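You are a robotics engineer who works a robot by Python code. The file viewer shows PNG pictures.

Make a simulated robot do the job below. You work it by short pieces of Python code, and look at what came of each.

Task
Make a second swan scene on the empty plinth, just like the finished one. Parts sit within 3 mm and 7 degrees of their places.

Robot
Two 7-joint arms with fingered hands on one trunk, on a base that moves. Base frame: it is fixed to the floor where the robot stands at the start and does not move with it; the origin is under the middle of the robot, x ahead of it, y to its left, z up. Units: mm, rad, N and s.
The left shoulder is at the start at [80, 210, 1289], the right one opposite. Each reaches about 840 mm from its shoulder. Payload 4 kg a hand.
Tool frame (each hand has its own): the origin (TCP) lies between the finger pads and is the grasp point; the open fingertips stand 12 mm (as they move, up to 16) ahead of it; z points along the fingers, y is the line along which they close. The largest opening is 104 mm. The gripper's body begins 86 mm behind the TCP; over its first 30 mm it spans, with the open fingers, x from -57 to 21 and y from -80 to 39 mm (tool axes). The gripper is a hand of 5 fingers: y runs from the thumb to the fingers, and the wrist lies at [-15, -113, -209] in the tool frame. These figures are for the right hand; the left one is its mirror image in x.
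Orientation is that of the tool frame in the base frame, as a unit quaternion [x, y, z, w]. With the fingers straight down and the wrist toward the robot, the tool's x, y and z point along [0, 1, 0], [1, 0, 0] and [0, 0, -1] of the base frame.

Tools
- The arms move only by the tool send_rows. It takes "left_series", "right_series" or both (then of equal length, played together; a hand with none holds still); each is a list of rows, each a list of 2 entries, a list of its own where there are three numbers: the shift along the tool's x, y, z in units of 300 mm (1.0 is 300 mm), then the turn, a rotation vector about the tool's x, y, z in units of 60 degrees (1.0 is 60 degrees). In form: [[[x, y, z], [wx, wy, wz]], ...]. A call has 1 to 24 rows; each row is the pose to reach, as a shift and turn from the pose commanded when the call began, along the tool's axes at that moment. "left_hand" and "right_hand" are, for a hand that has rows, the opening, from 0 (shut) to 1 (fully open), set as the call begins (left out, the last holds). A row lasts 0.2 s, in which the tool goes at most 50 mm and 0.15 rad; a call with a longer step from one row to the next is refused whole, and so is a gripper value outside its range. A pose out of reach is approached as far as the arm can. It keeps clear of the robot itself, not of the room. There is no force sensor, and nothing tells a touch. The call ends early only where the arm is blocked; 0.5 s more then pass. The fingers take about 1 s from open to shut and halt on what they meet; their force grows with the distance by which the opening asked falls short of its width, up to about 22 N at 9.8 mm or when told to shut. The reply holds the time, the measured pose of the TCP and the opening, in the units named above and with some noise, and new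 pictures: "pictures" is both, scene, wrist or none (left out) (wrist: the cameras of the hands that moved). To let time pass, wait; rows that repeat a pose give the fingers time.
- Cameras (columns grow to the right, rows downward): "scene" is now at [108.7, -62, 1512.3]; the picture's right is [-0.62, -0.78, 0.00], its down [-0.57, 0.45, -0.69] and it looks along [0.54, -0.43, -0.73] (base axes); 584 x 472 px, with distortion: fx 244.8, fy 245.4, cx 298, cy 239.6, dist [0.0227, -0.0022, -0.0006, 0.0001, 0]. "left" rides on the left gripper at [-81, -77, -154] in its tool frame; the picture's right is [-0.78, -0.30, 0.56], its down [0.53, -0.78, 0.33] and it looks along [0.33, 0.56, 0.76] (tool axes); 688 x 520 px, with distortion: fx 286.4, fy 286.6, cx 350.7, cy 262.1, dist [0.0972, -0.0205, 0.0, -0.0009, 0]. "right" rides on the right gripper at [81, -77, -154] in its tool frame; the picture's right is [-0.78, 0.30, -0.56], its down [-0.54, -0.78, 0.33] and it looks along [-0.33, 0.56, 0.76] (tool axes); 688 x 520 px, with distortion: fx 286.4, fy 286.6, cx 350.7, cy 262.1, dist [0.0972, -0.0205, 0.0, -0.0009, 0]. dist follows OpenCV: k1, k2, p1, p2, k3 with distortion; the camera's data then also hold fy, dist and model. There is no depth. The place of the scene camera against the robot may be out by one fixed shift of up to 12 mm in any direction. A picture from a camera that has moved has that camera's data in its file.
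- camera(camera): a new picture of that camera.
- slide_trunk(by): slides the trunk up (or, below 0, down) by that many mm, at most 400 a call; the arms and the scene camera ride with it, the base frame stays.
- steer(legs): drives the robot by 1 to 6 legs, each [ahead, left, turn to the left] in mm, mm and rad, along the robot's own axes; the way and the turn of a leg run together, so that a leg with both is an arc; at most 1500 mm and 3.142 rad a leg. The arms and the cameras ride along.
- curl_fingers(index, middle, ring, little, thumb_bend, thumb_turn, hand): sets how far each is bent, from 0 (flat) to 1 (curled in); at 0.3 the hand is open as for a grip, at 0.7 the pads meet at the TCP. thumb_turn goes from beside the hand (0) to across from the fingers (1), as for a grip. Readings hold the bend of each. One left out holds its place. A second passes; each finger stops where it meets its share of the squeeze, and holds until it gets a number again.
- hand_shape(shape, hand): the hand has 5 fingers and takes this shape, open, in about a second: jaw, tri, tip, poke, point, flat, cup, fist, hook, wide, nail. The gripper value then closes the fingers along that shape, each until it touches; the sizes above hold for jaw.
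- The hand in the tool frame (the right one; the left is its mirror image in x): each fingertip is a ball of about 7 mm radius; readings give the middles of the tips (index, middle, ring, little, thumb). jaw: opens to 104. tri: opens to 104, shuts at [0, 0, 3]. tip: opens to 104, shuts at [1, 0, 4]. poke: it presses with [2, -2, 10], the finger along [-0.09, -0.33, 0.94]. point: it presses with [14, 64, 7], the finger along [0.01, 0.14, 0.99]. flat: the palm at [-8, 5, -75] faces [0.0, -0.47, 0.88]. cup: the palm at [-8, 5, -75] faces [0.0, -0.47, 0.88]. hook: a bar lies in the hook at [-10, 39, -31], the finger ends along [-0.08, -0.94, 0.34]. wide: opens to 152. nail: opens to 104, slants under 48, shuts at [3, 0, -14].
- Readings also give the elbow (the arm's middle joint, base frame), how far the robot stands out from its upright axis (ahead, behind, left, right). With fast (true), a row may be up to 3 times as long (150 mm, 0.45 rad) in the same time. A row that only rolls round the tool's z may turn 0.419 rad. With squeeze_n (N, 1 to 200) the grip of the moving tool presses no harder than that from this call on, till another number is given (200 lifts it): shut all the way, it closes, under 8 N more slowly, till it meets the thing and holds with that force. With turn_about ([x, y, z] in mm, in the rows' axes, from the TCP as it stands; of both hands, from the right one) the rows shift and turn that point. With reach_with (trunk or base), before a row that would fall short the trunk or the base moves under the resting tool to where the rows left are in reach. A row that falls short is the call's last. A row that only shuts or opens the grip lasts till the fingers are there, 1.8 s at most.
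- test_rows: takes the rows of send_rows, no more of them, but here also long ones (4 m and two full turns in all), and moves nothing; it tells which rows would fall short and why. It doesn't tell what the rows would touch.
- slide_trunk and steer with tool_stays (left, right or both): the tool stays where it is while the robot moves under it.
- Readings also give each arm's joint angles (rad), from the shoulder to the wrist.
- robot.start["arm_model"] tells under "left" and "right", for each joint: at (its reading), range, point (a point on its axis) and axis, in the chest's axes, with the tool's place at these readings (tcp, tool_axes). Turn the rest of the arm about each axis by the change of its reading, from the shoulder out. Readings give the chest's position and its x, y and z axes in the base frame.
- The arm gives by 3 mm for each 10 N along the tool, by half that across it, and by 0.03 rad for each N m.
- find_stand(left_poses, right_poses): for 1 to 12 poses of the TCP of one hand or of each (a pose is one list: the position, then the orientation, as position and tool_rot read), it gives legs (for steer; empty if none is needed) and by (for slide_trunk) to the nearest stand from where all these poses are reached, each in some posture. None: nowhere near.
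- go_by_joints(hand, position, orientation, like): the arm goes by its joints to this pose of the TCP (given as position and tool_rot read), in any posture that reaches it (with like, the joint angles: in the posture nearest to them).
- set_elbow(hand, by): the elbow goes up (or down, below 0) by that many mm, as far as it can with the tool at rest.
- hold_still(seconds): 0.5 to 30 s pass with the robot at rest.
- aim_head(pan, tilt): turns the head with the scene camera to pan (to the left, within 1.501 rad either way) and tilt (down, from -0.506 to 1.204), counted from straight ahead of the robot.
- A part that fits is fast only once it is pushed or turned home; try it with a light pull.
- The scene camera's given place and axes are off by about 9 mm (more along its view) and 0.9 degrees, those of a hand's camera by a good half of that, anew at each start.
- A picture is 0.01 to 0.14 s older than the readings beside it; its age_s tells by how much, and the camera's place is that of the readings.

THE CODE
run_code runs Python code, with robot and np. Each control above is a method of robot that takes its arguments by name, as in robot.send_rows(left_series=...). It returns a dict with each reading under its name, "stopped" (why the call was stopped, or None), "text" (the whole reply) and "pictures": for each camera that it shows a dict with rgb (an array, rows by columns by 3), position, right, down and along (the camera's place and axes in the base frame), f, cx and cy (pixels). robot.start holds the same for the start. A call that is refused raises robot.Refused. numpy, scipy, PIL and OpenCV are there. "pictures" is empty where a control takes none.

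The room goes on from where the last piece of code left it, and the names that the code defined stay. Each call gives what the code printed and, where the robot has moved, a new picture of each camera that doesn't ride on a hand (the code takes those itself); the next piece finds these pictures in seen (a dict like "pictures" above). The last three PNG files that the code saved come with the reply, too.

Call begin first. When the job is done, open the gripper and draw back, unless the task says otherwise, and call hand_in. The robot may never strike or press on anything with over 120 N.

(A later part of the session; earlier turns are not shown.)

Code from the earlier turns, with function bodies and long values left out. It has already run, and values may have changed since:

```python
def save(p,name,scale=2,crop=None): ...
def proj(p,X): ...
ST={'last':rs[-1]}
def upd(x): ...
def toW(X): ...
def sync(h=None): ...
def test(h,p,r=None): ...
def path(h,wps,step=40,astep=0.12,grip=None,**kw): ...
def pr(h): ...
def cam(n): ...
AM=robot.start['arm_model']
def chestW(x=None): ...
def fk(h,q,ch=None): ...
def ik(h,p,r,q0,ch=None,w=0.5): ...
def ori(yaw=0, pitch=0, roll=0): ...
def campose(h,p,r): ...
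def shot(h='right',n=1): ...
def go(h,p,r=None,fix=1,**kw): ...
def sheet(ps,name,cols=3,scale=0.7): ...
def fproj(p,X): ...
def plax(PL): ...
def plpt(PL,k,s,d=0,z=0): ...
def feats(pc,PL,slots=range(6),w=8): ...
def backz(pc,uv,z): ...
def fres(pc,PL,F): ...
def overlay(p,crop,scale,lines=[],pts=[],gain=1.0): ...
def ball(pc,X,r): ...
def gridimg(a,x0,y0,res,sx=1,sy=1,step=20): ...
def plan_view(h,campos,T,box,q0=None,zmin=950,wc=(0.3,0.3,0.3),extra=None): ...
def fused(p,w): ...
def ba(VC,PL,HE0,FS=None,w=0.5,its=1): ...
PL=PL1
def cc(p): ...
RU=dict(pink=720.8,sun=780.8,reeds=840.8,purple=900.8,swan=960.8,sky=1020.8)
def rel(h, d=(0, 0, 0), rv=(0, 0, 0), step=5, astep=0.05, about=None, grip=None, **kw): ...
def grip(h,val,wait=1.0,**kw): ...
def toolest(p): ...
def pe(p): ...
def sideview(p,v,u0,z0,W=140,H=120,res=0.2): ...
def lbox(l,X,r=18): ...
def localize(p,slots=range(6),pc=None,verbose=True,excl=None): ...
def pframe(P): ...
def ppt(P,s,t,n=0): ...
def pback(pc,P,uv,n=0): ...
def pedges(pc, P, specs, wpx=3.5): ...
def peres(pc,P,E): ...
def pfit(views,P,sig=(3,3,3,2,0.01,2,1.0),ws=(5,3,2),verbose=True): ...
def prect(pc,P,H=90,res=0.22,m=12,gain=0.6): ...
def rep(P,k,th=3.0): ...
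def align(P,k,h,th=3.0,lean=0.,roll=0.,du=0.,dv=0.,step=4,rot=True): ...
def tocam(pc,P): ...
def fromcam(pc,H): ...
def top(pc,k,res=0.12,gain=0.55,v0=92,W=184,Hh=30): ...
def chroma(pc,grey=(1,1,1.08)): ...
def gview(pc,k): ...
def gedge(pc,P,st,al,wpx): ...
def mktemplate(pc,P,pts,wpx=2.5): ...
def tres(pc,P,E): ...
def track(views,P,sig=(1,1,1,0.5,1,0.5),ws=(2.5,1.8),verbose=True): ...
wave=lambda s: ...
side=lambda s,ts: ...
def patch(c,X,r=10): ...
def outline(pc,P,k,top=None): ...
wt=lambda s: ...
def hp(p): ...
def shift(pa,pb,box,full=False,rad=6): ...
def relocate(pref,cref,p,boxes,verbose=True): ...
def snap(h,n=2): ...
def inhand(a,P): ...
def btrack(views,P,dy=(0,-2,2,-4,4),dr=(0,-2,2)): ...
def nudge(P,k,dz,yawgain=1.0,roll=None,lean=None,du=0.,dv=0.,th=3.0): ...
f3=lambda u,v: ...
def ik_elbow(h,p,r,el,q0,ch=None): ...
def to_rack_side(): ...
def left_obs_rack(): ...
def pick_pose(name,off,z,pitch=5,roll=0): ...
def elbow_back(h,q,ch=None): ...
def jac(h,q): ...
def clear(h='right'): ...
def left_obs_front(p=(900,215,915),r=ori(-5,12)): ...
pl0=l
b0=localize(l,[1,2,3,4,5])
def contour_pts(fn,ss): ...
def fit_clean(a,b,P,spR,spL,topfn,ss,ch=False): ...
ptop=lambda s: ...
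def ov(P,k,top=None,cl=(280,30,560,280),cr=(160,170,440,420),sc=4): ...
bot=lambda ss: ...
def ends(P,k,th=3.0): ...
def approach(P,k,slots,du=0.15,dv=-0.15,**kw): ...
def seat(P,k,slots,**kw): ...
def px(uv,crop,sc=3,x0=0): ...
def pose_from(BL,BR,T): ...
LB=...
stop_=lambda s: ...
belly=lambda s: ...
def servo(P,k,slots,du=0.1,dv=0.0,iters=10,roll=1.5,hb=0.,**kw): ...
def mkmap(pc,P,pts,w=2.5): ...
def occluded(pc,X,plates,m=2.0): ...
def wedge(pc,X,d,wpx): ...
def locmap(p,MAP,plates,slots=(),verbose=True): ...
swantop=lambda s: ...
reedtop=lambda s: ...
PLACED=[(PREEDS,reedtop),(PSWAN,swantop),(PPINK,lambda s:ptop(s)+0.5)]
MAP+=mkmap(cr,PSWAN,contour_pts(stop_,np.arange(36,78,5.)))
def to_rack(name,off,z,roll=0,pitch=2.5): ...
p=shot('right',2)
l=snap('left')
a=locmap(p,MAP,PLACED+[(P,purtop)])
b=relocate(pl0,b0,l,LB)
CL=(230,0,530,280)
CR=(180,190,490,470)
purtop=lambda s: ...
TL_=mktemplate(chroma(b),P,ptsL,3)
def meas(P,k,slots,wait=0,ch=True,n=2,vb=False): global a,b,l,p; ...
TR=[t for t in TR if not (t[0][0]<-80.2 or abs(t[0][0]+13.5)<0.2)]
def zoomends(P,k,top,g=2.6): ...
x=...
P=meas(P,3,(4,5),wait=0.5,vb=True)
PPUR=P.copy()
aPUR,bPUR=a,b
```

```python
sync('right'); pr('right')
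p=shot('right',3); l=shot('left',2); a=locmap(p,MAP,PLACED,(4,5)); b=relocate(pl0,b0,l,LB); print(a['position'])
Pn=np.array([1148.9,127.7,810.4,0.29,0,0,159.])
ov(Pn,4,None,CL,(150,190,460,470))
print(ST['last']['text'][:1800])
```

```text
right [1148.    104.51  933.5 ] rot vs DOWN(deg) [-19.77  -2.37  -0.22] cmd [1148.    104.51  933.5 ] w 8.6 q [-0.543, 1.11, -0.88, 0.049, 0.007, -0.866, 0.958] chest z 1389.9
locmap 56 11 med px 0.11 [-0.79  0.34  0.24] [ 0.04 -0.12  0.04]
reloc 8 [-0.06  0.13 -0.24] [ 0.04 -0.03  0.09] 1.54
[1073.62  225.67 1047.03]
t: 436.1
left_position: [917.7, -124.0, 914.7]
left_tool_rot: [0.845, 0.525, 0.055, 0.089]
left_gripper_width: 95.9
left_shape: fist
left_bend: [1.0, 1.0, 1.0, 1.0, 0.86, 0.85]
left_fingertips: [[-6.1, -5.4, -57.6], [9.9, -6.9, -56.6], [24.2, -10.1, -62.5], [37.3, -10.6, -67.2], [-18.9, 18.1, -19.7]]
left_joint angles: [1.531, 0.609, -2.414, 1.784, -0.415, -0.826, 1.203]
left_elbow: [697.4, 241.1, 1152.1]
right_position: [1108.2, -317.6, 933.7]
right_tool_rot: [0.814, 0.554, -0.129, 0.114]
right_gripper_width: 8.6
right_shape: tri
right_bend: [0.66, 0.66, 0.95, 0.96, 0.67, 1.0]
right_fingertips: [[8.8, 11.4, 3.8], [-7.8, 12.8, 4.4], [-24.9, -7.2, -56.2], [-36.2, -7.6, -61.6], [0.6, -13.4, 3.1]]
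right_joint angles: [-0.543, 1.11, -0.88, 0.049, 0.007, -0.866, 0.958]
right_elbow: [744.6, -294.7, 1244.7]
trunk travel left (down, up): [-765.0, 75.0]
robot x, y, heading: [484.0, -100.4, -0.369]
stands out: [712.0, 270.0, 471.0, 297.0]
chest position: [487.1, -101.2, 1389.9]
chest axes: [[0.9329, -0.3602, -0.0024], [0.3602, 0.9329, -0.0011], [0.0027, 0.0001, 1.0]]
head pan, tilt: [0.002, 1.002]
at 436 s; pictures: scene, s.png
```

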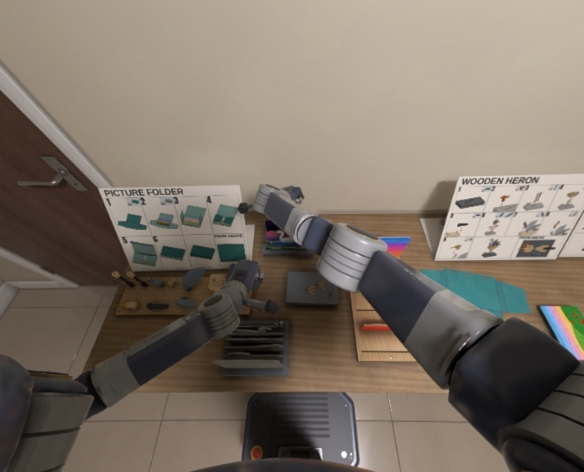

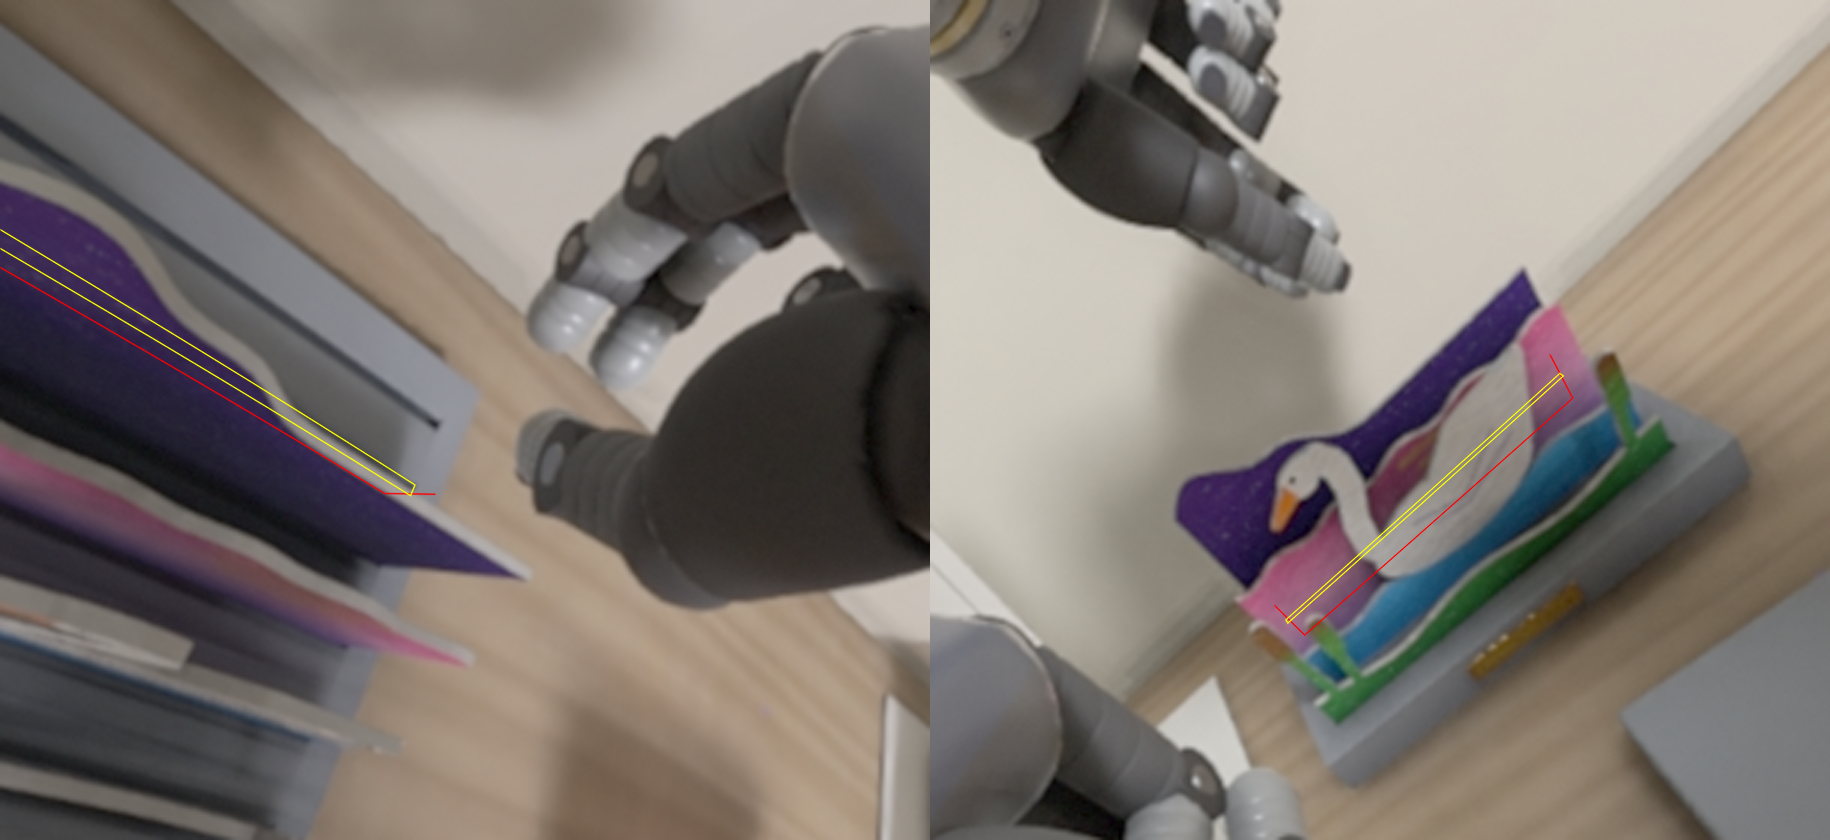

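```python
sheet([overlay(p,np.array((20,140,360,440)),3,[],gain=1.7),overlay(p,np.array((20,140,360,440)),3,outline(a,Pn,4,None),gain=1.7)],'s.png',2,1)
```

```text
at 436 s; pictures: none, as the robot has not moved
```

View s.png

```text
The path s.png is not an absolute path, it should start with `/`. Maybe you meant /s.png?
```

```python
import os; print(os.getcwd())
sheet([overlay(p,np.array((20,140,360,440)),2.5,[],gain=1.7),overlay(p,np.array((20,140,360,440)),2.5,outline(a,Pn,4,None),gain=1.7)],'s2.png',2,1)
```

```text
/workdir/runs/start0
at 436 s; pictures: s2.png
```

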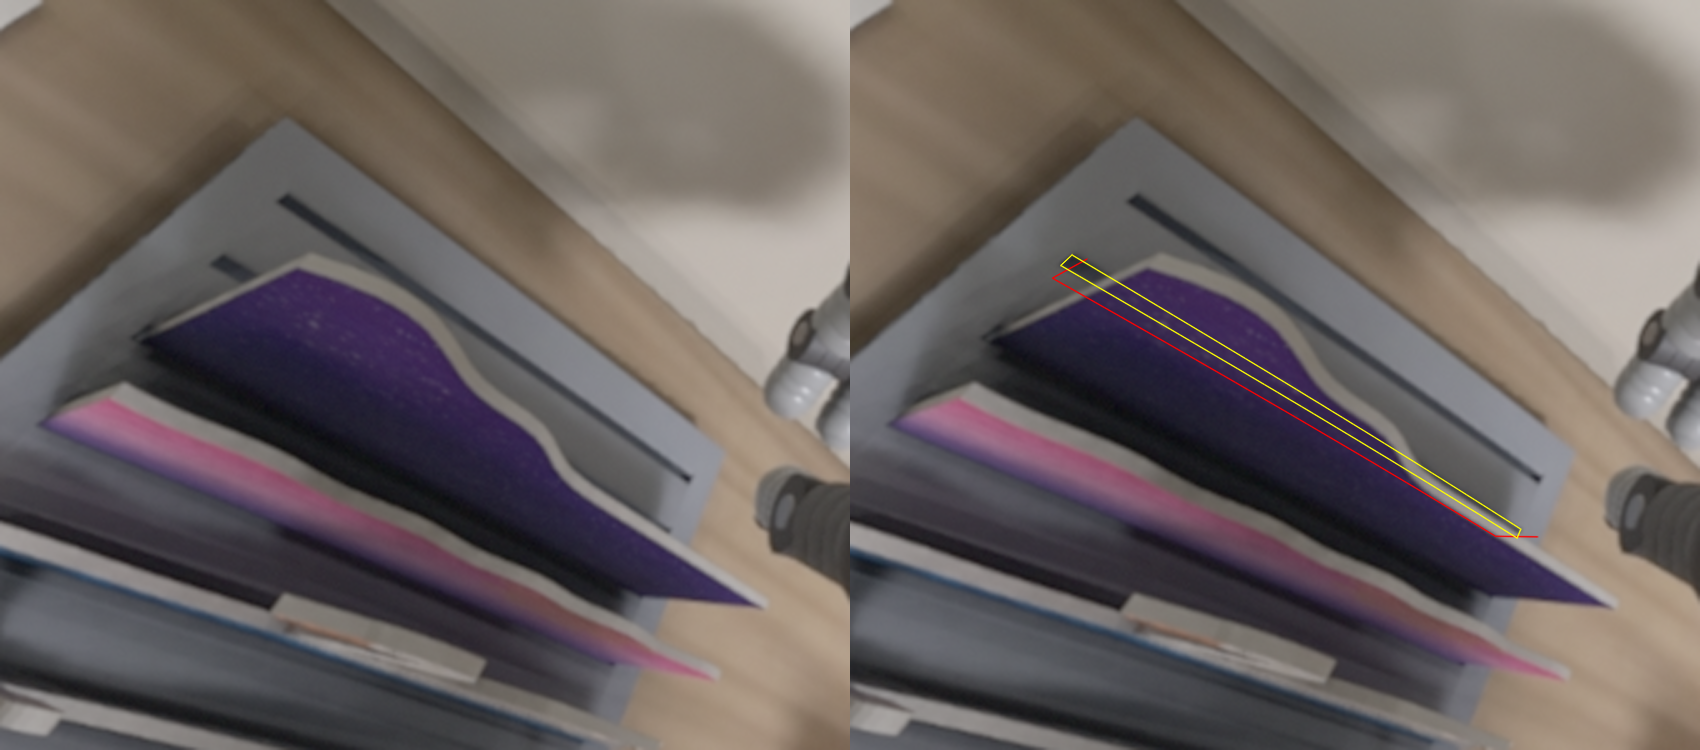

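```python
aS4=a
M2=mkmap(a,PPUR,contour_pts(purtop,list(np.arange(-74,78,5)))+side(PPUR[6]/2,np.arange(24,92,8))+side(-PPUR[6]/2,np.arange(24,66,8)))
print(len(M2),np.abs([ (pframe(PPUR)[1].T@(X-pframe(PPUR)[0]))[2]-purtop((pframe(PPUR)[1].T@(X-pframe(PPUR)[0]))[1]) for X,d in M2[:31]]).round(1))
MAP=MAP+M2
print(b['position'])
sync('right'); path('right',[((1135,100,985),ori(0.3,2.5,-15)),((1100,70,1050),ori(0.3,2.5,-15)),((1000,-60,1060),ori(0.3,2.5,-15))],step=25); print(clear())
sync('left'); path('left',[((905,215,1000),None),((920,215,1080),None)],step=25); print(clear('left')); pr('left')
x=upd(robot.steer(legs=[[-130,0,0]])); print(x['stopped'],x['robot x, y, heading']); sync('left'); sync('right'); pr('left'); pr('right')
```

```text
45 [ 0.9  1.3  1.3  0.9  1.1  1.1  1.   0.8  0.8  0.6  0.4  0.6  0.4  0.   0.5  0.   0.1  0.4  0.7  0.5  0.8  0.5  1.2  1.6  1.2  0.4  1.   1.   0.5
  1.  71.5]
[ 781.22  140.04 1048.11]
(np.float64(211.0), array([ 684., -206., 1124.]))
(np.float64(131.7), array([ 606.,  478., 1155.]))
left [ 920.77  214.7  1079.8 ] rot vs DOWN(deg) [ -0.56 -12.01  -4.76] cmd [ 920.  215. 1080.] w 95.9 q [1.258, 0.653, -1.88, 2.183, 0.028, -1.286, 0.831] chest z 1389.6
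None [363.8, -56.1, -0.371]
left [ 791.55  215.74 1080.9 ] rot vs DOWN(deg) [ -0.59 -11.84  -4.92] cmd [ 791.55  215.74 1080.9 ] w 95.9 q [1.257, 0.653, -1.88, 2.18, 0.028, -1.285, 0.831] chest z 1388.5
right [ 872.55  -62.5  1060.4 ] rot vs DOWN(deg) [-15.43  -2.8   -0.26] cmd [ 872.55  -62.5  1060.4 ] w 8.6 q [0.48, 0.517, -1.066, 1.759, -0.133, -1.555, 0.515] chest z 1388.5
at 444 s; pictures: scene
```

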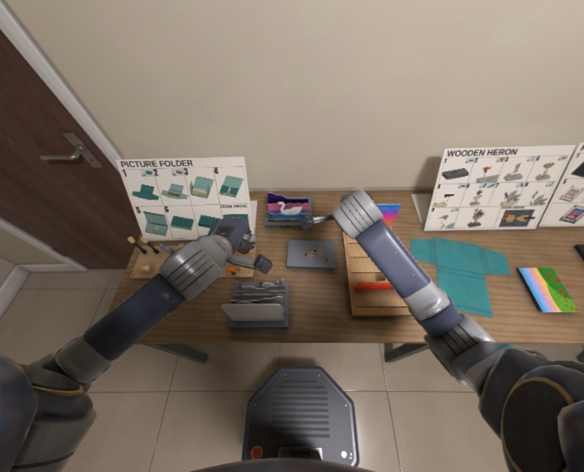

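```python
def baseW():
    x=ST['last']['robot x, y, heading']; return toW(np.array([x[0],x[1],0.]))[:2]
print(baseW())
def clear(h='right'):
    q=ST['last'][h+'_joint angles']; return round(float(elbow_back(h,q)-(baseW()[0]-86)),1),fk(h,q)[2][3].round()
pp,rr=pick_pose('sun',-22,915,2.5,-20); print(pp)
print(test('right',pp,rr)[:300])
path('right',[((830,-170,1040),rr)],step=25); print(clear())
path('right',[((pp[0],pp[1],1000),rr)],step=20); print(clear())
go('right',(pp[0],pp[1],965),rr,step=15); print(clear()); pr('right')
p=shot('right',3); a=cc(p)
sd=lambda s:np.where(abs(s+31)<30,96+np.sqrt(np.maximum(0,900-(s+31)**2)),78)
Ps=np.array([RU['sun']-1.5,-180,805.3,0.3,0,0,159.]); ss=np.linspace(-79.5,79.5,160)
im=overlay(p,np.array((0,100,520,500)),3,[(fproj(a,ppt(Ps,ss,sd(ss))),(255,255,0)),(fproj(a,ppt(Ps,ss,0*ss+15)),(255,255,0))],gain=1.5); save(im,'s.png',1)
```

```text
[359.47  79.25]
[ 781.61 -202.    915.  ]
every row is in reach
right fingertips at the last pose, as now bent (base frame): [[670.0, -469.0, 907.0], [664.0, -484.0, 913.0], [646.0, -472.0, 974.0], [641.0, -480.0, 984.0], [644.0, -468.0, 910.0]]
(118.2, array([ 448., -179., 1094.]))
(52.3, array([ 387.,  -49., 1105.]))
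(46.4, array([ 383.,  -36., 1109.]))
right [ 782.37 -202.49  965.5 ] rot vs DOWN(deg) [-19.59  -2.51  -0.32] cmd [ 781.61 -202.    965.  ] w 8.6 q [1.176, -0.318, -0.866, 1.901, -0.269, -0.927, -0.468] chest z 1390.0
at 449 s; pictures: scene, s.png
```

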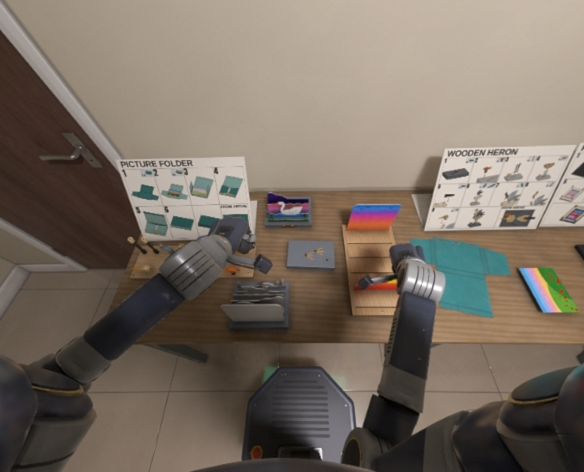

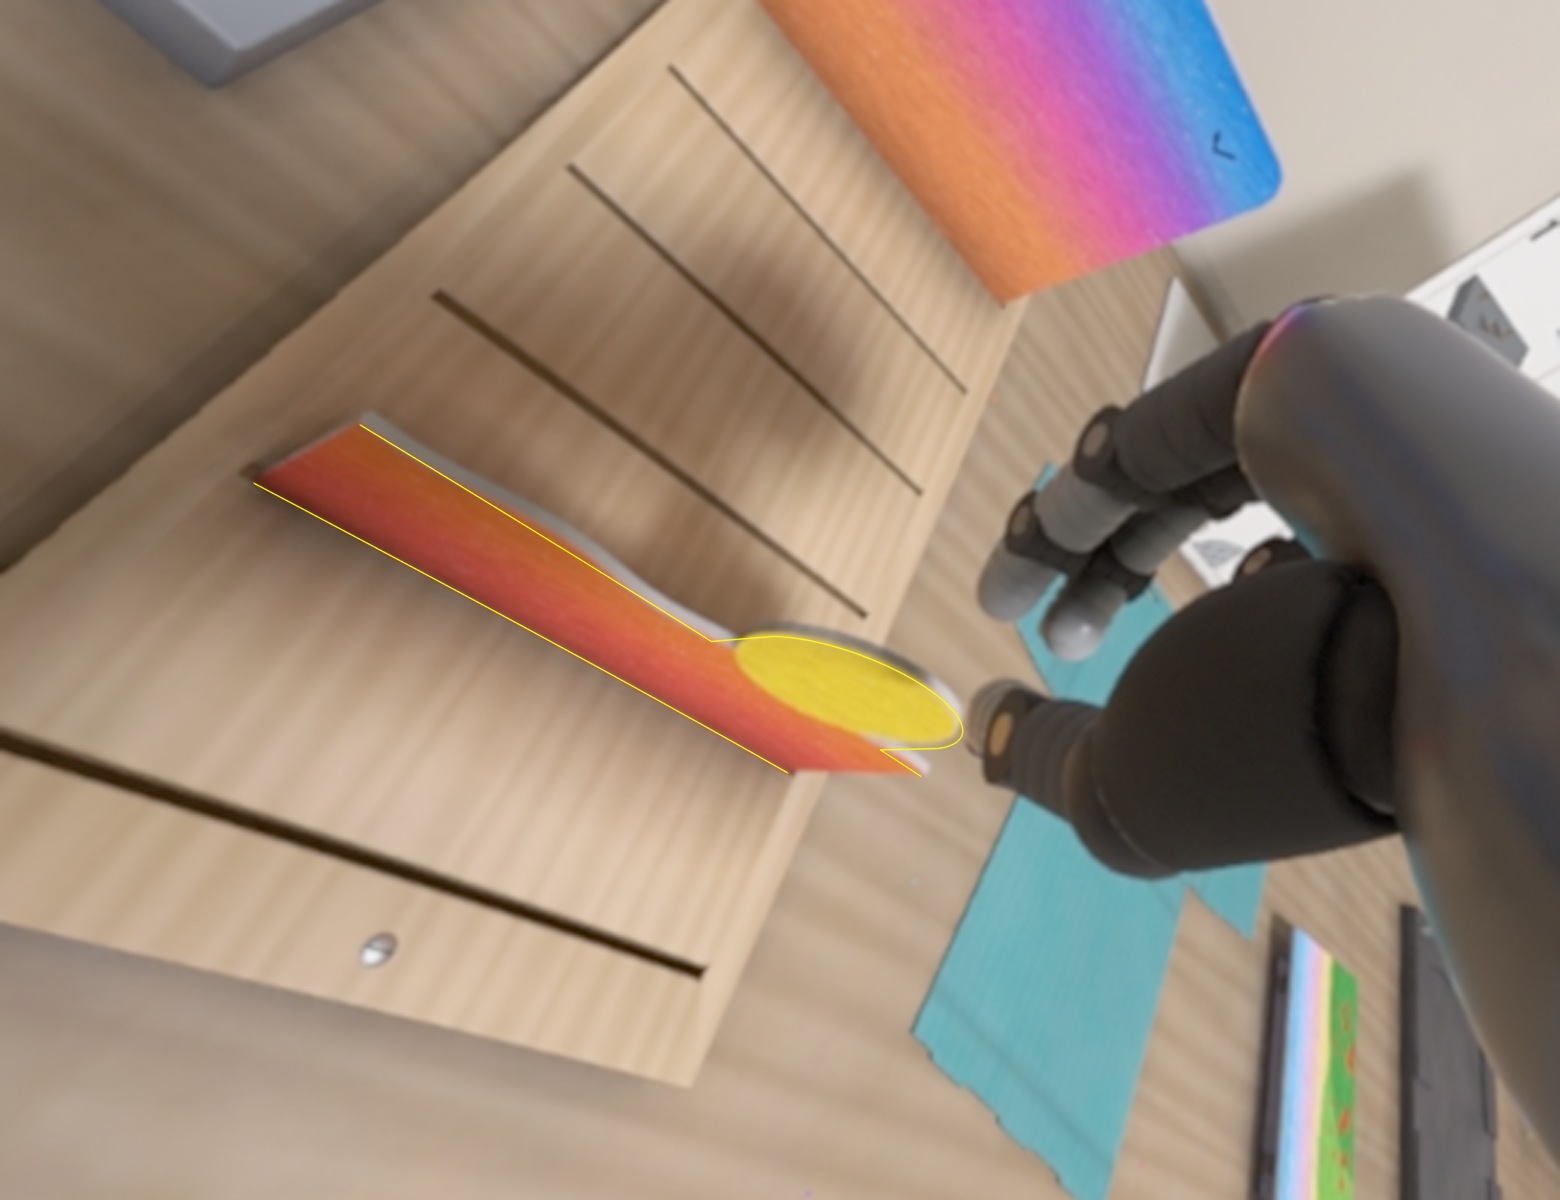

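```python
# rack slot ends give a check of the camera pose
for uv in [(436/3,295/3+100),(866/3,615/3+100),(704/3,972/3+100),(570/3,166/3+100),(921/3,493/3+100)]:
    print(backz(a,np.array([uv])-0.33,820.3))
pts=np.array([(258,480),(358,424),(735,660),(790,636),(860,655),(920,688),(958,725),(935,742),(870,733),(790,705),(920,772),(793,771)])/3+[0,100]-0.33
for du in (0,1,2):
    Q=Ps.copy();Q[0]+=du; print(du,pback(a,Q,pts).round(1).tolist())
```

```text
[[840.52 -97.77 820.3 ]]
[[ 841.83 -261.82  820.3 ]]
[[ 722.2  -262.87  820.3 ]]
[[900.68 -97.39 820.3 ]]
[[ 901.41 -261.58  820.3 ]]
0 [[79.5, 18.4], [79.7, 77.7], [-9.7, 75.8], [-2.2, 106.3], [-12.5, 119.3], [-28.4, 123.8], [-47.3, 120.0], [-56.8, 103.8], [-51.2, 84.1], [-33.8, 69.6], [-76.6, 80.4], [-78.2, 19.6]]
1 [[79.3, 14.8], [79.4, 75.0], [-11.2, 73.0], [-3.6, 103.9], [-14.0, 117.1], [-30.2, 121.7], [-49.3, 117.9], [-59.0, 101.4], [-53.3, 81.4], [-35.6, 66.7], [-79.1, 77.6], [-80.7, 16.0]]
2 [[79.0, 11.2], [79.2, 72.2], [-12.7, 70.2], [-5.1, 101.6], [-15.6, 115.0], [-32.0, 119.6], [-51.4, 115.7], [-61.2, 99.0], [-55.4, 78.7], [-37.5, 63.8], [-81.6, 74.9], [-83.2, 12.4]]
at 449 s; pictures: none, as the robot has not moved
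```

```python
grip('right',0.125,0.6)
go('right',(782.2,-204,940),rr,step=10); print(clear())
go('right',(782.2,-204,916),rr,step=6); print(clear()); pr('right')
p=shot('right',2); a=cc(p); Ps[0]=780.3
sd=lambda s:np.where(abs(s+31.5)<27.5,94.5+np.sqrt(np.maximum(0,27.5**2-(s+31.5)**2)),76)
im=overlay(p,np.array((60,170,460,450)),3.5,[(fproj(a,ppt(Ps,ss,sd(ss))),(255,255,0)),(fproj(a,ppt(Ps,ss,0*ss+15)),(255,255,0))],gain=1.5); save(im,'s.png',1)
```

```text
width 11.1 [[9.4, 14.3, 3.8], [-7.5, 13.4, 3.8], [-24.9, -7.2, -56.2], [-36.2, -7.6, -61.6], [0.2, -14.4, 3.4]]
(41.5, array([ 380.,  -32., 1111.]))
(40.8, array([ 379.,  -32., 1112.]))
right [ 782.42 -202.9   914.8 ] rot vs DOWN(deg) [-20.19  -2.37   0.  ] cmd [ 782.2 -204.   916. ] w 11.1 q [1.15, -0.335, -0.792, 1.749, -0.269, -0.745, -0.476] chest z 1390.0
at 454 s; pictures: scene, s.png
```

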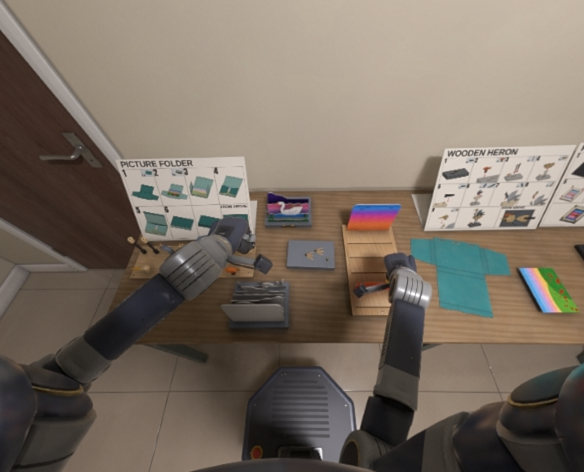

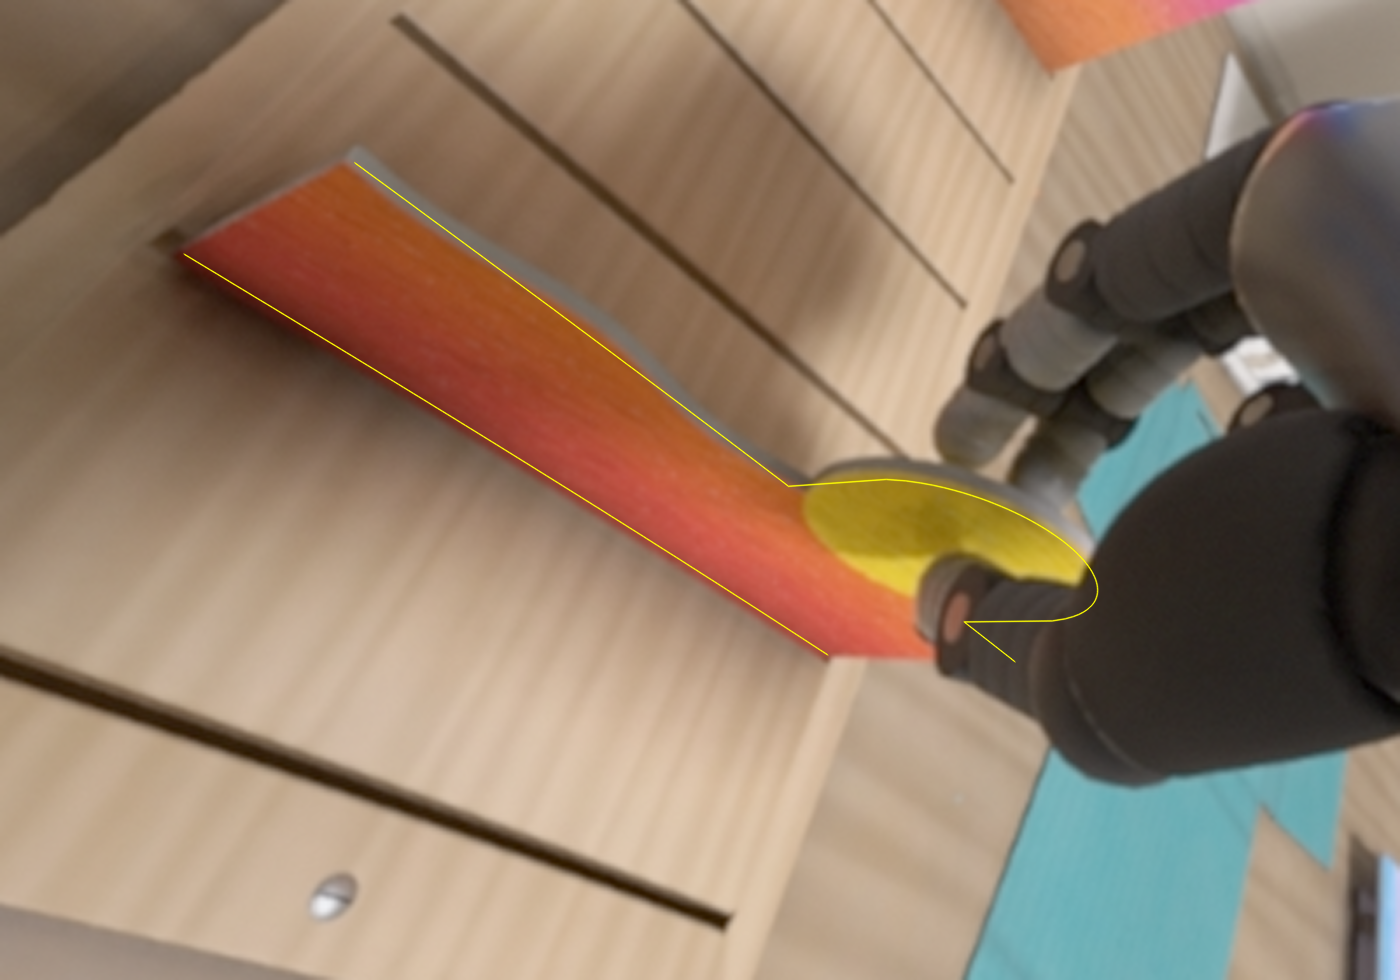

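```python
x=grip('right',0.0,1.5,squeeze_n=7); pr('right')
pg=snap('right',2)
x=rel('right',(0,0,24),step=4); print(x['stopped'])
if not x['stopped']:
    x=rel('right',(0,0,30),step=8); print(x['stopped'])
print(clear()); pr('right'); print(ST['last']['right_fingertips'])
p=snap('right',2)
sheet([overlay(pg,np.array((60,170,460,450)),2.2,[],gain=1.5),overlay(p,np.array((60,170,460,450)),2.2,[],gain=1.5)],'s.png',2,1)
```

```text
width 0.0 [[8.8, 6.9, 4.1], [-9.0, 7.3, 3.8], [-25.7, -5.9, -65.5], [-37.2, -5.7, -70.0], [-0.2, -7.3, 3.0]]
right [ 782.29 -202.84  914.7 ] rot vs DOWN(deg) [-20.18  -2.37  -0.06] cmd [ 782.2 -204.   916. ] w 0.0 q [1.152, -0.335, -0.792, 1.749, -0.269, -0.745, -0.476] chest z 1390.0
None
None
(45.9, array([ 382.,  -37., 1109.]))
right [ 782.25 -203.28  971.2 ] rot vs DOWN(deg) [-20.18  -2.37  -0.06] cmd [ 782.25 -203.28  971.2 ] w 0.0 q [1.166, -0.316, -0.864, 1.916, -0.278, -0.939, -0.469] chest z 1390.3
[[8.8, 6.9, 4.1], [-9.0, 7.3, 3.8], [-25.7, -5.9, -65.5], [-37.6, -6.7, -71.1], [-0.2, -7.3, 3.0]]
at 459 s; pictures: scene, s.png
```

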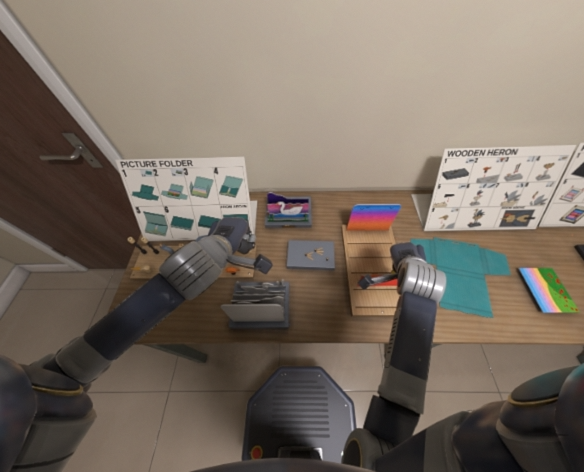

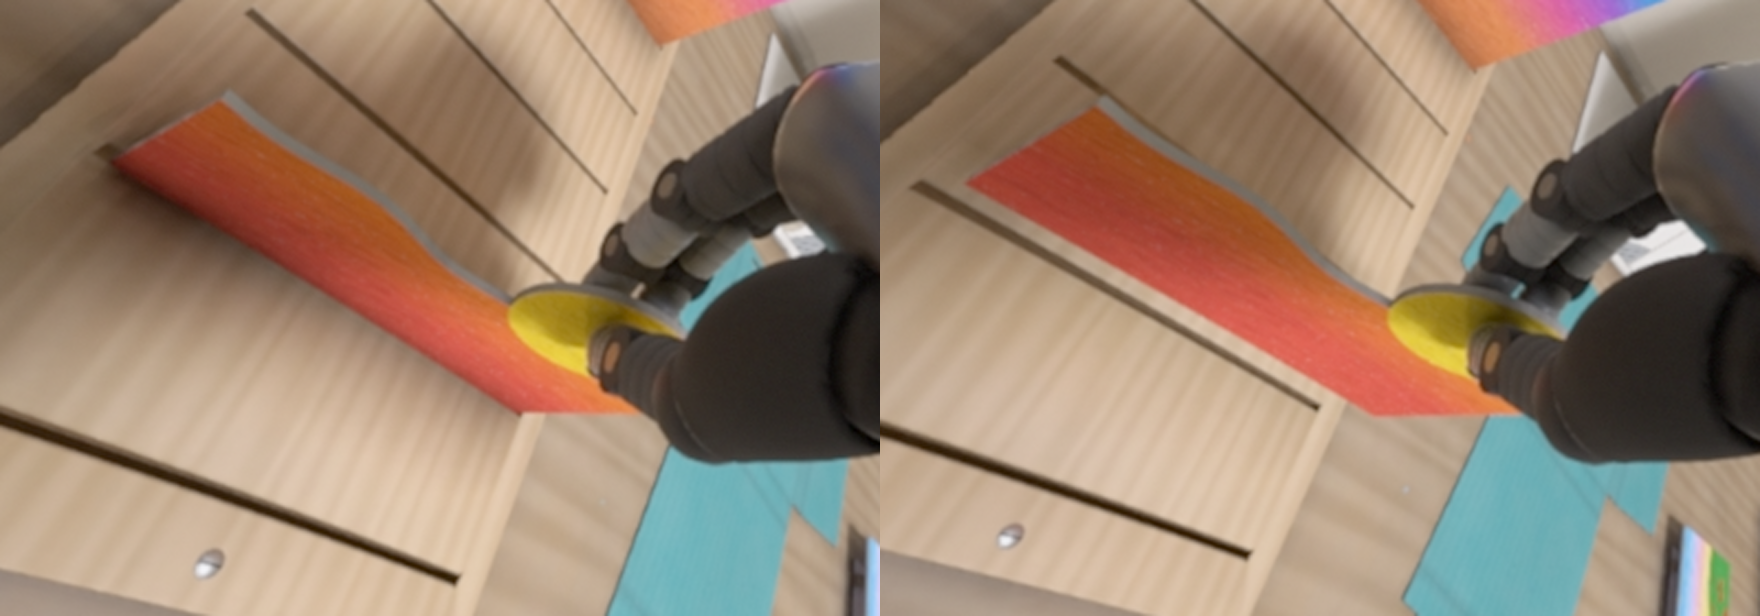

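```python
sync('right'); path('right',[((800,-203,1030),None),((850,-170,1075),None)],step=15); print(clear())
path('right',[((900,-90,1100),None),((905,-30,1100),None)],step=15); print(clear()); pr('right')
x=upd(robot.steer(legs=[[132,0,0]])); print(x['stopped'],x['robot x, y, heading'],baseW()); sync('left'); sync('right'); pr('left'); pr('right')
p=snap('right',2); save(overlay(p,np.array((60,170,460,450)),2.2,[],gain=1.5),'s.png',1)
ch0=chestW(); print(ch0)
print(np.array(AM['right']['range']).round(2).tolist(),np.array(AM['left']['range']).round(2).tolist())
```

```text
(163.5, array([ 495., -223., 1111.]))
(283.0, array([ 625., -190., 1162.]))
right [ 904.08  -30.97 1099.8 ] rot vs DOWN(deg) [-20.35  -2.4   -0.16] cmd [ 905.  -30. 1100.] w 0.0 q [0.244, 0.742, -0.991, 1.618, -0.075, -1.702, 0.578] chest z 1390.5
None [490.1, -104.7, -0.373] [494.79  79.61]
left [ 924.06  214.25 1079.  ] rot vs DOWN(deg) [ -0.59 -11.84  -5.08] cmd [ 924.06  214.25 1079.  ] w 95.9 q [1.26, 0.653, -1.885, 2.183, 0.026, -1.285, 0.833] chest z 1390.0
right [1037.06  -31.73 1098.7 ] rot vs DOWN(deg) [-20.17  -2.53  -0.25] cmd [1037.06  -31.73 1098.7 ] w 0.0 q [0.244, 0.742, -0.991, 1.618, -0.075, -1.698, 0.578] chest z 1390.0
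(array([ 495.87,   81.53, 1390.  ]), Rotation.from_matrix(array([[ 1.,  0.,  0.],
                            [-0.,  1.,  0.],
                            [-0., -0.,  1.]])))
[[-1.87, 1.87], [-1.15, 2.16], [-2.57, 2.57], [0.03, 2.57], [-2.86, 2.86], [-2.01, 2.01], [-3.0, 3.0]] [[-1.87, 1.87], [-1.15, 2.16], [-2.57, 2.57], [0.03, 2.57], [-2.86, 2.86], [-2.01, 2.01], [-3.0, 3.0]]
at 466 s; pictures: scene, s.png
```

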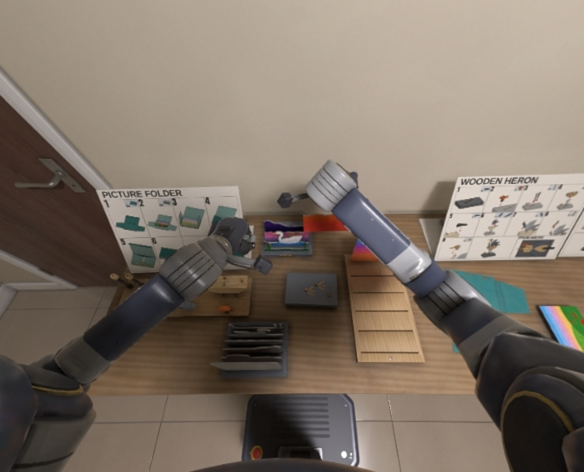

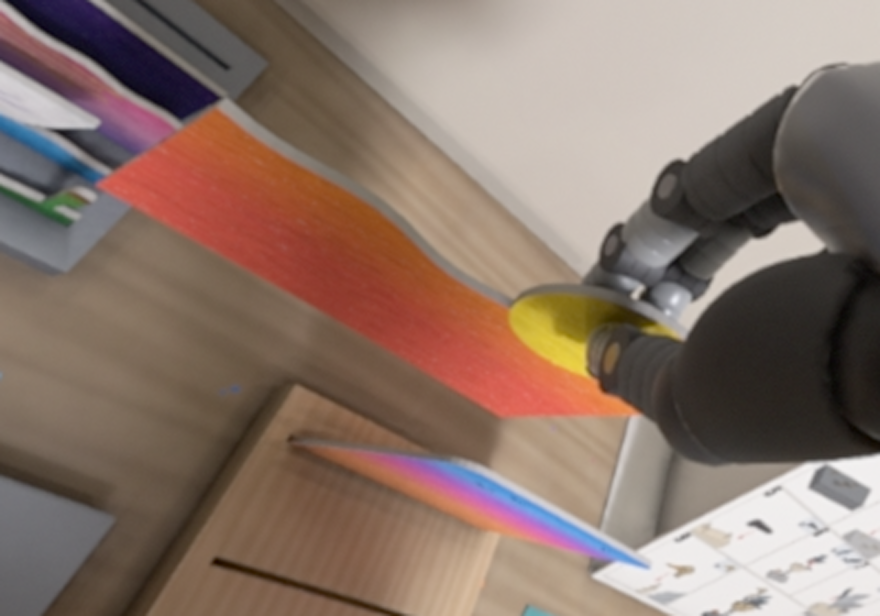

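```python
qR=[-0.543,1.11,-0.88,0.3,0.007,-0.866,0.958]; qL=[1.531,0.609,-2.414,1.784,-0.415,-0.826,1.203]
for dz in (0,-60,-90,-120):
    ch=(ch0[0]+[0,0,dz],ch0[1])
    for nm,h,pt,r_,q0 in [('sun','right',(1151,104,920),ori(0.3,2.5,-20),qR),('sunhi','right',(1151,104,1050),ori(0.3,2.5,-20),qR),('sky','right',(1173,158,962),ori(0.3,2.5,0),qR),('skyhi','right',(1173,158,1110),ori(0.3,2.5,0),qR),('obs','left',(915,215,945),ori(-8,20),qL),('obs2','left',(930,225,940),ori(-10,22),qL)]:
        q,e=ik(h,np.array(pt,float),r_,np.array(q0),ch); pts=fk(h,q,ch)[2]; print(dz,nm,q.round(2),round(e,1),pts[3].round(),pts[5].round())
T=np.array([(1171,48,1010),(1171,208,1010),(1171,48,965),(1043,221,812),(1044,35,812),(1149,97,1010),(1149,48,905)],float)
for pt,r_ in [((900,215,915),ori(-5,12)),((915,215,945),ori(-8,20)),((930,225,940),ori(-10,22)),((930,225,940),ori(-15,25))]:
    c=campose('left',np.array(pt,float),r_); print(c['position'],proj(c,T).round().tolist())
```

```text
0 sun [-0.54  1.08 -0.86  0.05 -0.03 -0.84  0.98] 5.2 [ 803.   -8. 1238.] [1024.  157. 1118.]
0 sunhi [-0.32  1.1  -0.88  0.63  0.02 -1.28  0.79] 0.0 [ 826.  -61. 1242.] [1029.  161. 1247.]
0 sky [-0.44  1.11 -0.75  0.2   0.15 -0.73  0.89] 0.0 [ 816.  -29. 1243.] [1051.  142. 1166.]
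0 skyhi [-0.3   1.18 -0.73  0.67  0.2  -1.18  0.78] 0.0 [ 837.  -62. 1262.] [1051.  142. 1314.]
0 obs [ 1.6   0.65 -2.47  1.83 -0.58 -0.74  1.29] 0.0 [ 556.  485. 1159.] [ 741.  255. 1103.]
0 obs2 [ 1.62  0.65 -2.43  1.77 -0.61 -0.61  1.3 ] 0.0 [ 552.  486. 1160.] [ 752.  272. 1091.]
-60 sun [-0.4   1.06 -0.89  0.4  -0.   -1.09  0.89] 0.0 [ 815.  -43. 1173.] [1029.  161. 1117.]
-60 sunhi [-0.29  1.17 -0.85  0.73  0.06 -1.41  0.72] 0.0 [ 836.  -66. 1200.] [1029.  161. 1247.]
-60 sky [-0.34  1.1  -0.76  0.49  0.16 -0.96  0.85] 0.0 [ 823.  -53. 1181.] [1051.  142. 1166.]
-60 skyhi [-0.29  1.27 -0.7   0.71  0.23 -1.3   0.74] 0.0 [ 846.  -60. 1226.] [1051.  142. 1314.]
-60 obs [ 1.55  0.71 -2.37  2.02 -0.4  -0.87  1.14] 0.0 [ 564.  498. 1111.] [ 741.  255. 1103.]
-60 obs2 [ 1.55  0.74 -2.34  1.97 -0.41 -0.75  1.16] 0.0 [ 564.  505. 1118.] [ 752.  272. 1091.]
-90 sun [-0.36  1.07 -0.89  0.52  0.01 -1.18  0.84] 0.0 [ 819.  -53. 1145.] [1029.  161. 1117.]
-90 sunhi [-0.28  1.21 -0.84  0.76  0.07 -1.47  0.69] 0.0 [ 842.  -65. 1181.] [1029.  161. 1247.]
-90 sky [-0.32  1.12 -0.75  0.57  0.18 -1.04  0.83] 0.0 [ 827.  -59. 1156.] [1051.  142. 1166.]
-90 skyhi [-0.3   1.32 -0.69  0.71  0.25 -1.35  0.71] 0.0 [ 851.  -57. 1210.] [1051.  142. 1314.]
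-90 obs [ 1.52  0.73 -2.3   2.11 -0.32 -0.95  1.08] 0.0 [ 571.  502. 1084.] [ 741.  255. 1103.]
-90 obs2 [ 1.51  0.78 -2.28  2.06 -0.31 -0.83  1.11] 0.0 [ 572.  512. 1095.] [ 752.  272. 1091.]
-120 sun [-0.33  1.09 -0.88  0.61  0.02 -1.26  0.8 ] 0.0 [ 824.  -60. 1120.] [1029.  161. 1117.]
-120 sunhi [-0.28  1.26 -0.83  0.78  0.09 -1.52  0.66] 0.0 [ 847.  -64. 1164.] [1029.  161. 1247.]
-120 sky [-0.3   1.15 -0.74  0.63  0.19 -1.12  0.8 ] 0.0 [ 832.  -61. 1133.] [1051.  142. 1166.]
-120 skyhi [-0.3   1.38 -0.67  0.7   0.26 -1.39  0.69] 0.0 [ 855.  -53. 1197.] [1051.  142. 1314.]
-120 obs [ 1.47  0.74 -2.22  2.19 -0.23 -1.03  1.01] 0.0 [ 579.  504. 1056.] [ 741.  255. 1103.]
-120 obs2 [ 1.47  0.81 -2.2   2.14 -0.22 -0.9   1.05] 0.0 [ 581.  518. 1071.] [ 752.  272. 1091.]
[ 786.01  143.66 1049.63] [[355.0, -52.0], [242.0, 87.0], [381.0, 3.0], [369.0, 260.0], [509.0, 152.0], [319.0, -3.0], [416.0, 64.0]]
[ 779.92  152.19 1063.38] [[383.0, 39.0], [282.0, 145.0], [405.0, 78.0], [393.0, 299.0], [528.0, 200.0], [353.0, 75.0], [436.0, 124.0]]
[ 788.81  167.65 1053.94] [[389.0, 41.0], [285.0, 149.0], [410.0, 81.0], [401.0, 306.0], [542.0, 201.0], [359.0, 77.0], [442.0, 127.0]]
[ 778.76  181.67 1047.03] [[377.0, 71.0], [281.0, 168.0], [398.0, 106.0], [398.0, 318.0], [528.0, 211.0], [350.0, 101.0], [430.0, 146.0]]
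at 466 s; pictures: none, as the robot has not moved
```

```python
x=upd(robot.slide_trunk(by=-90,tool_stays='right')); print(x['stopped']); sync('left'); sync('right'); pr('left'); pr('right'); print(clear('left'),clear())
if not x['stopped']:
    go('left',(930,225,975),ori(-10,22),step=15,fix=0); print(clear('left'))
    go('left',(930,225,940),ori(-10,22),step=15,fix=0); print(clear('left')); pr('left')
l=shot('left',4); b=cc(l); print(b['position'])
def placed_lines(pc):
    L=[]
    ss=np.linspace(-79.5,79.5,160)
    for Pp,fn in PLACED[2:]: L.append((fproj(pc,ppt(Pp,ss,np.array([fn(s) for s in ss]))),(255,255,0)))
    L.append((fproj(pc,ppt(PLACED[0][0],ss,0*ss+PL[2]-PLACED[0][0][2])),(255,0,0)))
    return L
save(overlay(l,np.array((240,20,640,380)),3,placed_lines(b),[(fproj(b,np.array([X for _,X in LB],float)),(0,255,255))],gain=1.5),'s.png',1)
```

```text
None
left [924.66 214.91 989.1 ] rot vs DOWN(deg) [ -0.59 -11.84  -5.08] cmd [924.66 214.91 989.1 ] w 95.9 q [1.265, 0.653, -1.892, 2.178, 0.023, -1.276, 0.836] chest z 1303.0
right [1036.29  -32.24 1101.9 ] rot vs DOWN(deg) [-20.07  -2.6   -0.16] cmd [1036.29  -32.24 1101.9 ] w 0.0 q [0.173, 0.941, -0.871, 1.665, 0.044, -1.908, 0.511] chest z 1303.0
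(131.7, array([ 610.,  475., 1068.])) (326.5, array([ 799., -186., 1116.]))
(81.3, array([ 561.,  502., 1088.]))
(71.7, array([ 552.,  498., 1085.]))
left [929.83 224.54 940.4 ] rot vs DOWN(deg) [ -1.9  -21.78 -10.01] cmd [930. 225. 940.] w 95.9 q [1.592, 0.719, -2.281, 2.053, -0.279, -0.787, 0.995] chest z 1302.9
[ 785.25  163.57 1052.4 ]
at 470 s; pictures: scene, s.png
```

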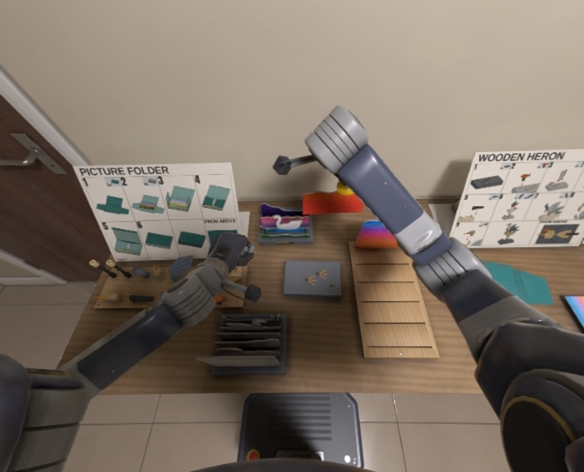

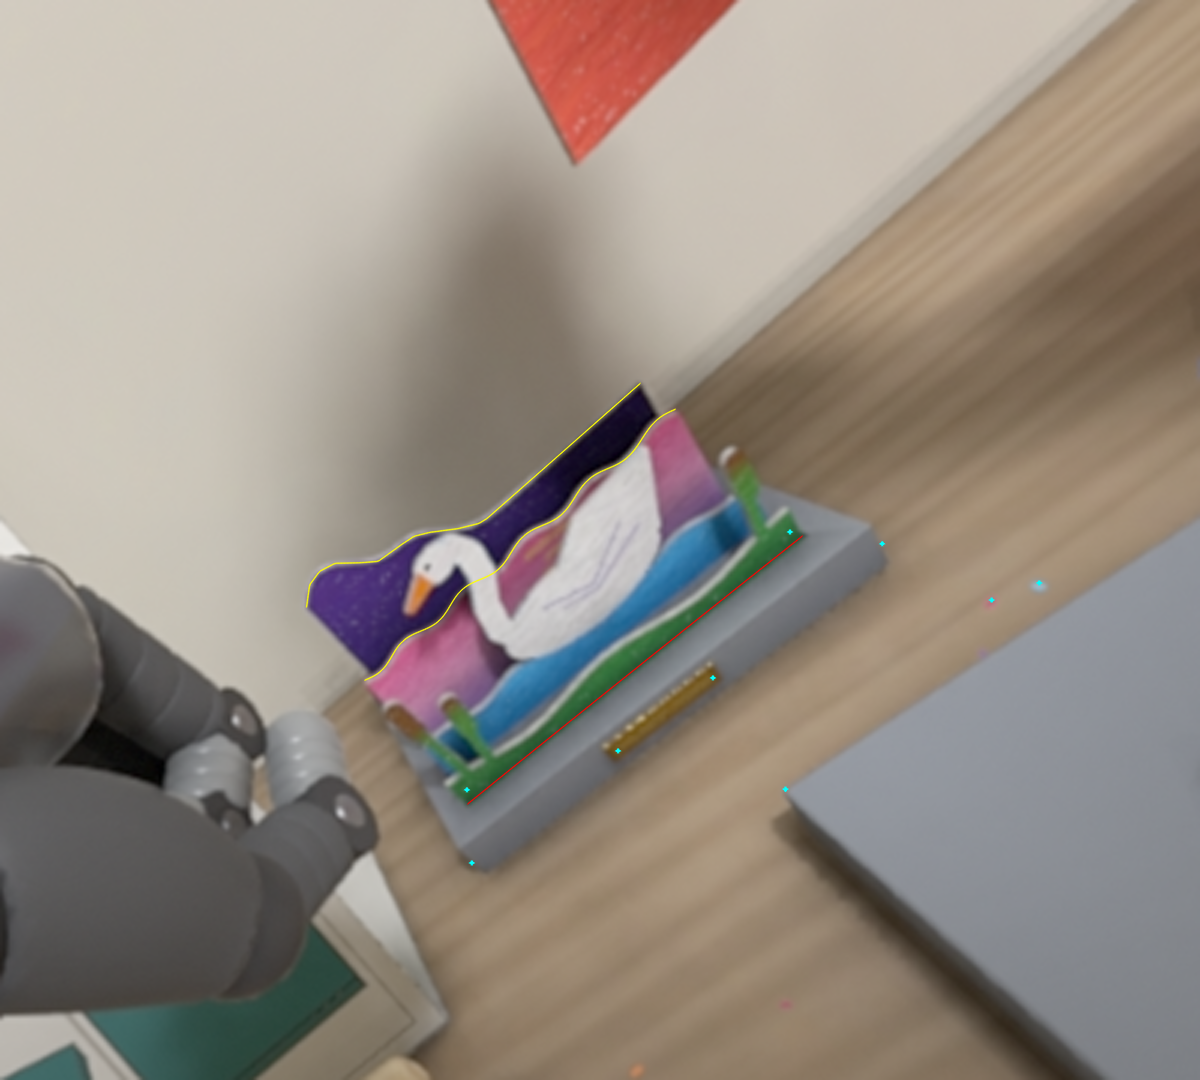

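```python
pinktop=PLACED[2][1]
MAPL=mkmap(bPUR,PPUR,contour_pts(purtop,list(np.arange(-74,22,5))+[50,54,58,62,66,70,74,77])+side(79.45,np.arange(55,92,6))+side(-79.45,[58,62,66]))
MAPL+=mkmap(bPUR,PLACED[2][0],contour_pts(pinktop,list(np.arange(-75,-62,4))+list(np.arange(-25,20,5))+list(np.arange(50,78,5)))+side(-79.8,[40,46,52,58]))
h0=PL[2]-PLACED[0][0][2]
MAPL+=mkmap(bPUR,PLACED[0][0],[((s,h0),(1,0)) for s in np.arange(-74,76,8)]+side(-79.6,[h0+5])+side(79.6,[h0+5]))
print(len(MAPL))
pl0=l; b0=locmap(l,MAPL,PLACED)
LB=[(tuple((np.r_[uv-10,uv+10]).astype(int)),X) for _,X in LB for uv in [fproj(b0,np.array(X,float)).ravel()]]
for X in [(1083,178,900),(1061,52,868),(1061,202,868)]:
    uv=fproj(b0,np.array(X,float)).ravel(); LB.append((tuple(np.r_[uv-8,uv+8].astype(int)),X))
rr=ori(0.3,2.5,-20)
sync('right'); path('right',[((1100,20,1085),rr),((1150,103,1050),rr)],step=15); print(clear())
go('right',(1151,103,1015),rr,step=10); pr('right')
p=shot('right',3); l=shot('left',3); a=locmap(p,MAP,PLACED,(4,5)); b=relocate(pl0,b0,l,LB)
P=np.array([1148.9,127,1015-109.5,0.3,0,0,159.])
CL=(270,30,580,310); CR=(60,160,370,440); ov(P,4,sd,CL,CR)
```

```text
81
locmap 78 0 med px 0.11 [ 0.31 -0.1   0.29] [-0.02 -0.09  0.01]
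(361.3, array([ 838.,  -62., 1179.]))
right [1150.34  103.16 1014.9 ] rot vs DOWN(deg) [-19.94  -2.41  -0.16] cmd [1151.  103. 1015.] w 0.0 q [-0.304, 1.148, -0.81, 0.719, 0.016, -1.4, 0.712] chest z 1301.6
locmap 94 9 med px 0.11 [-0.3  -0.3   1.37] [ 0.06 -0.02 -0.02]
reloc 11 [-0.01  0.42 -0.02] [ 0.   -0.   -0.01] 1.05
at 477 s; pictures: scene, s.png
```

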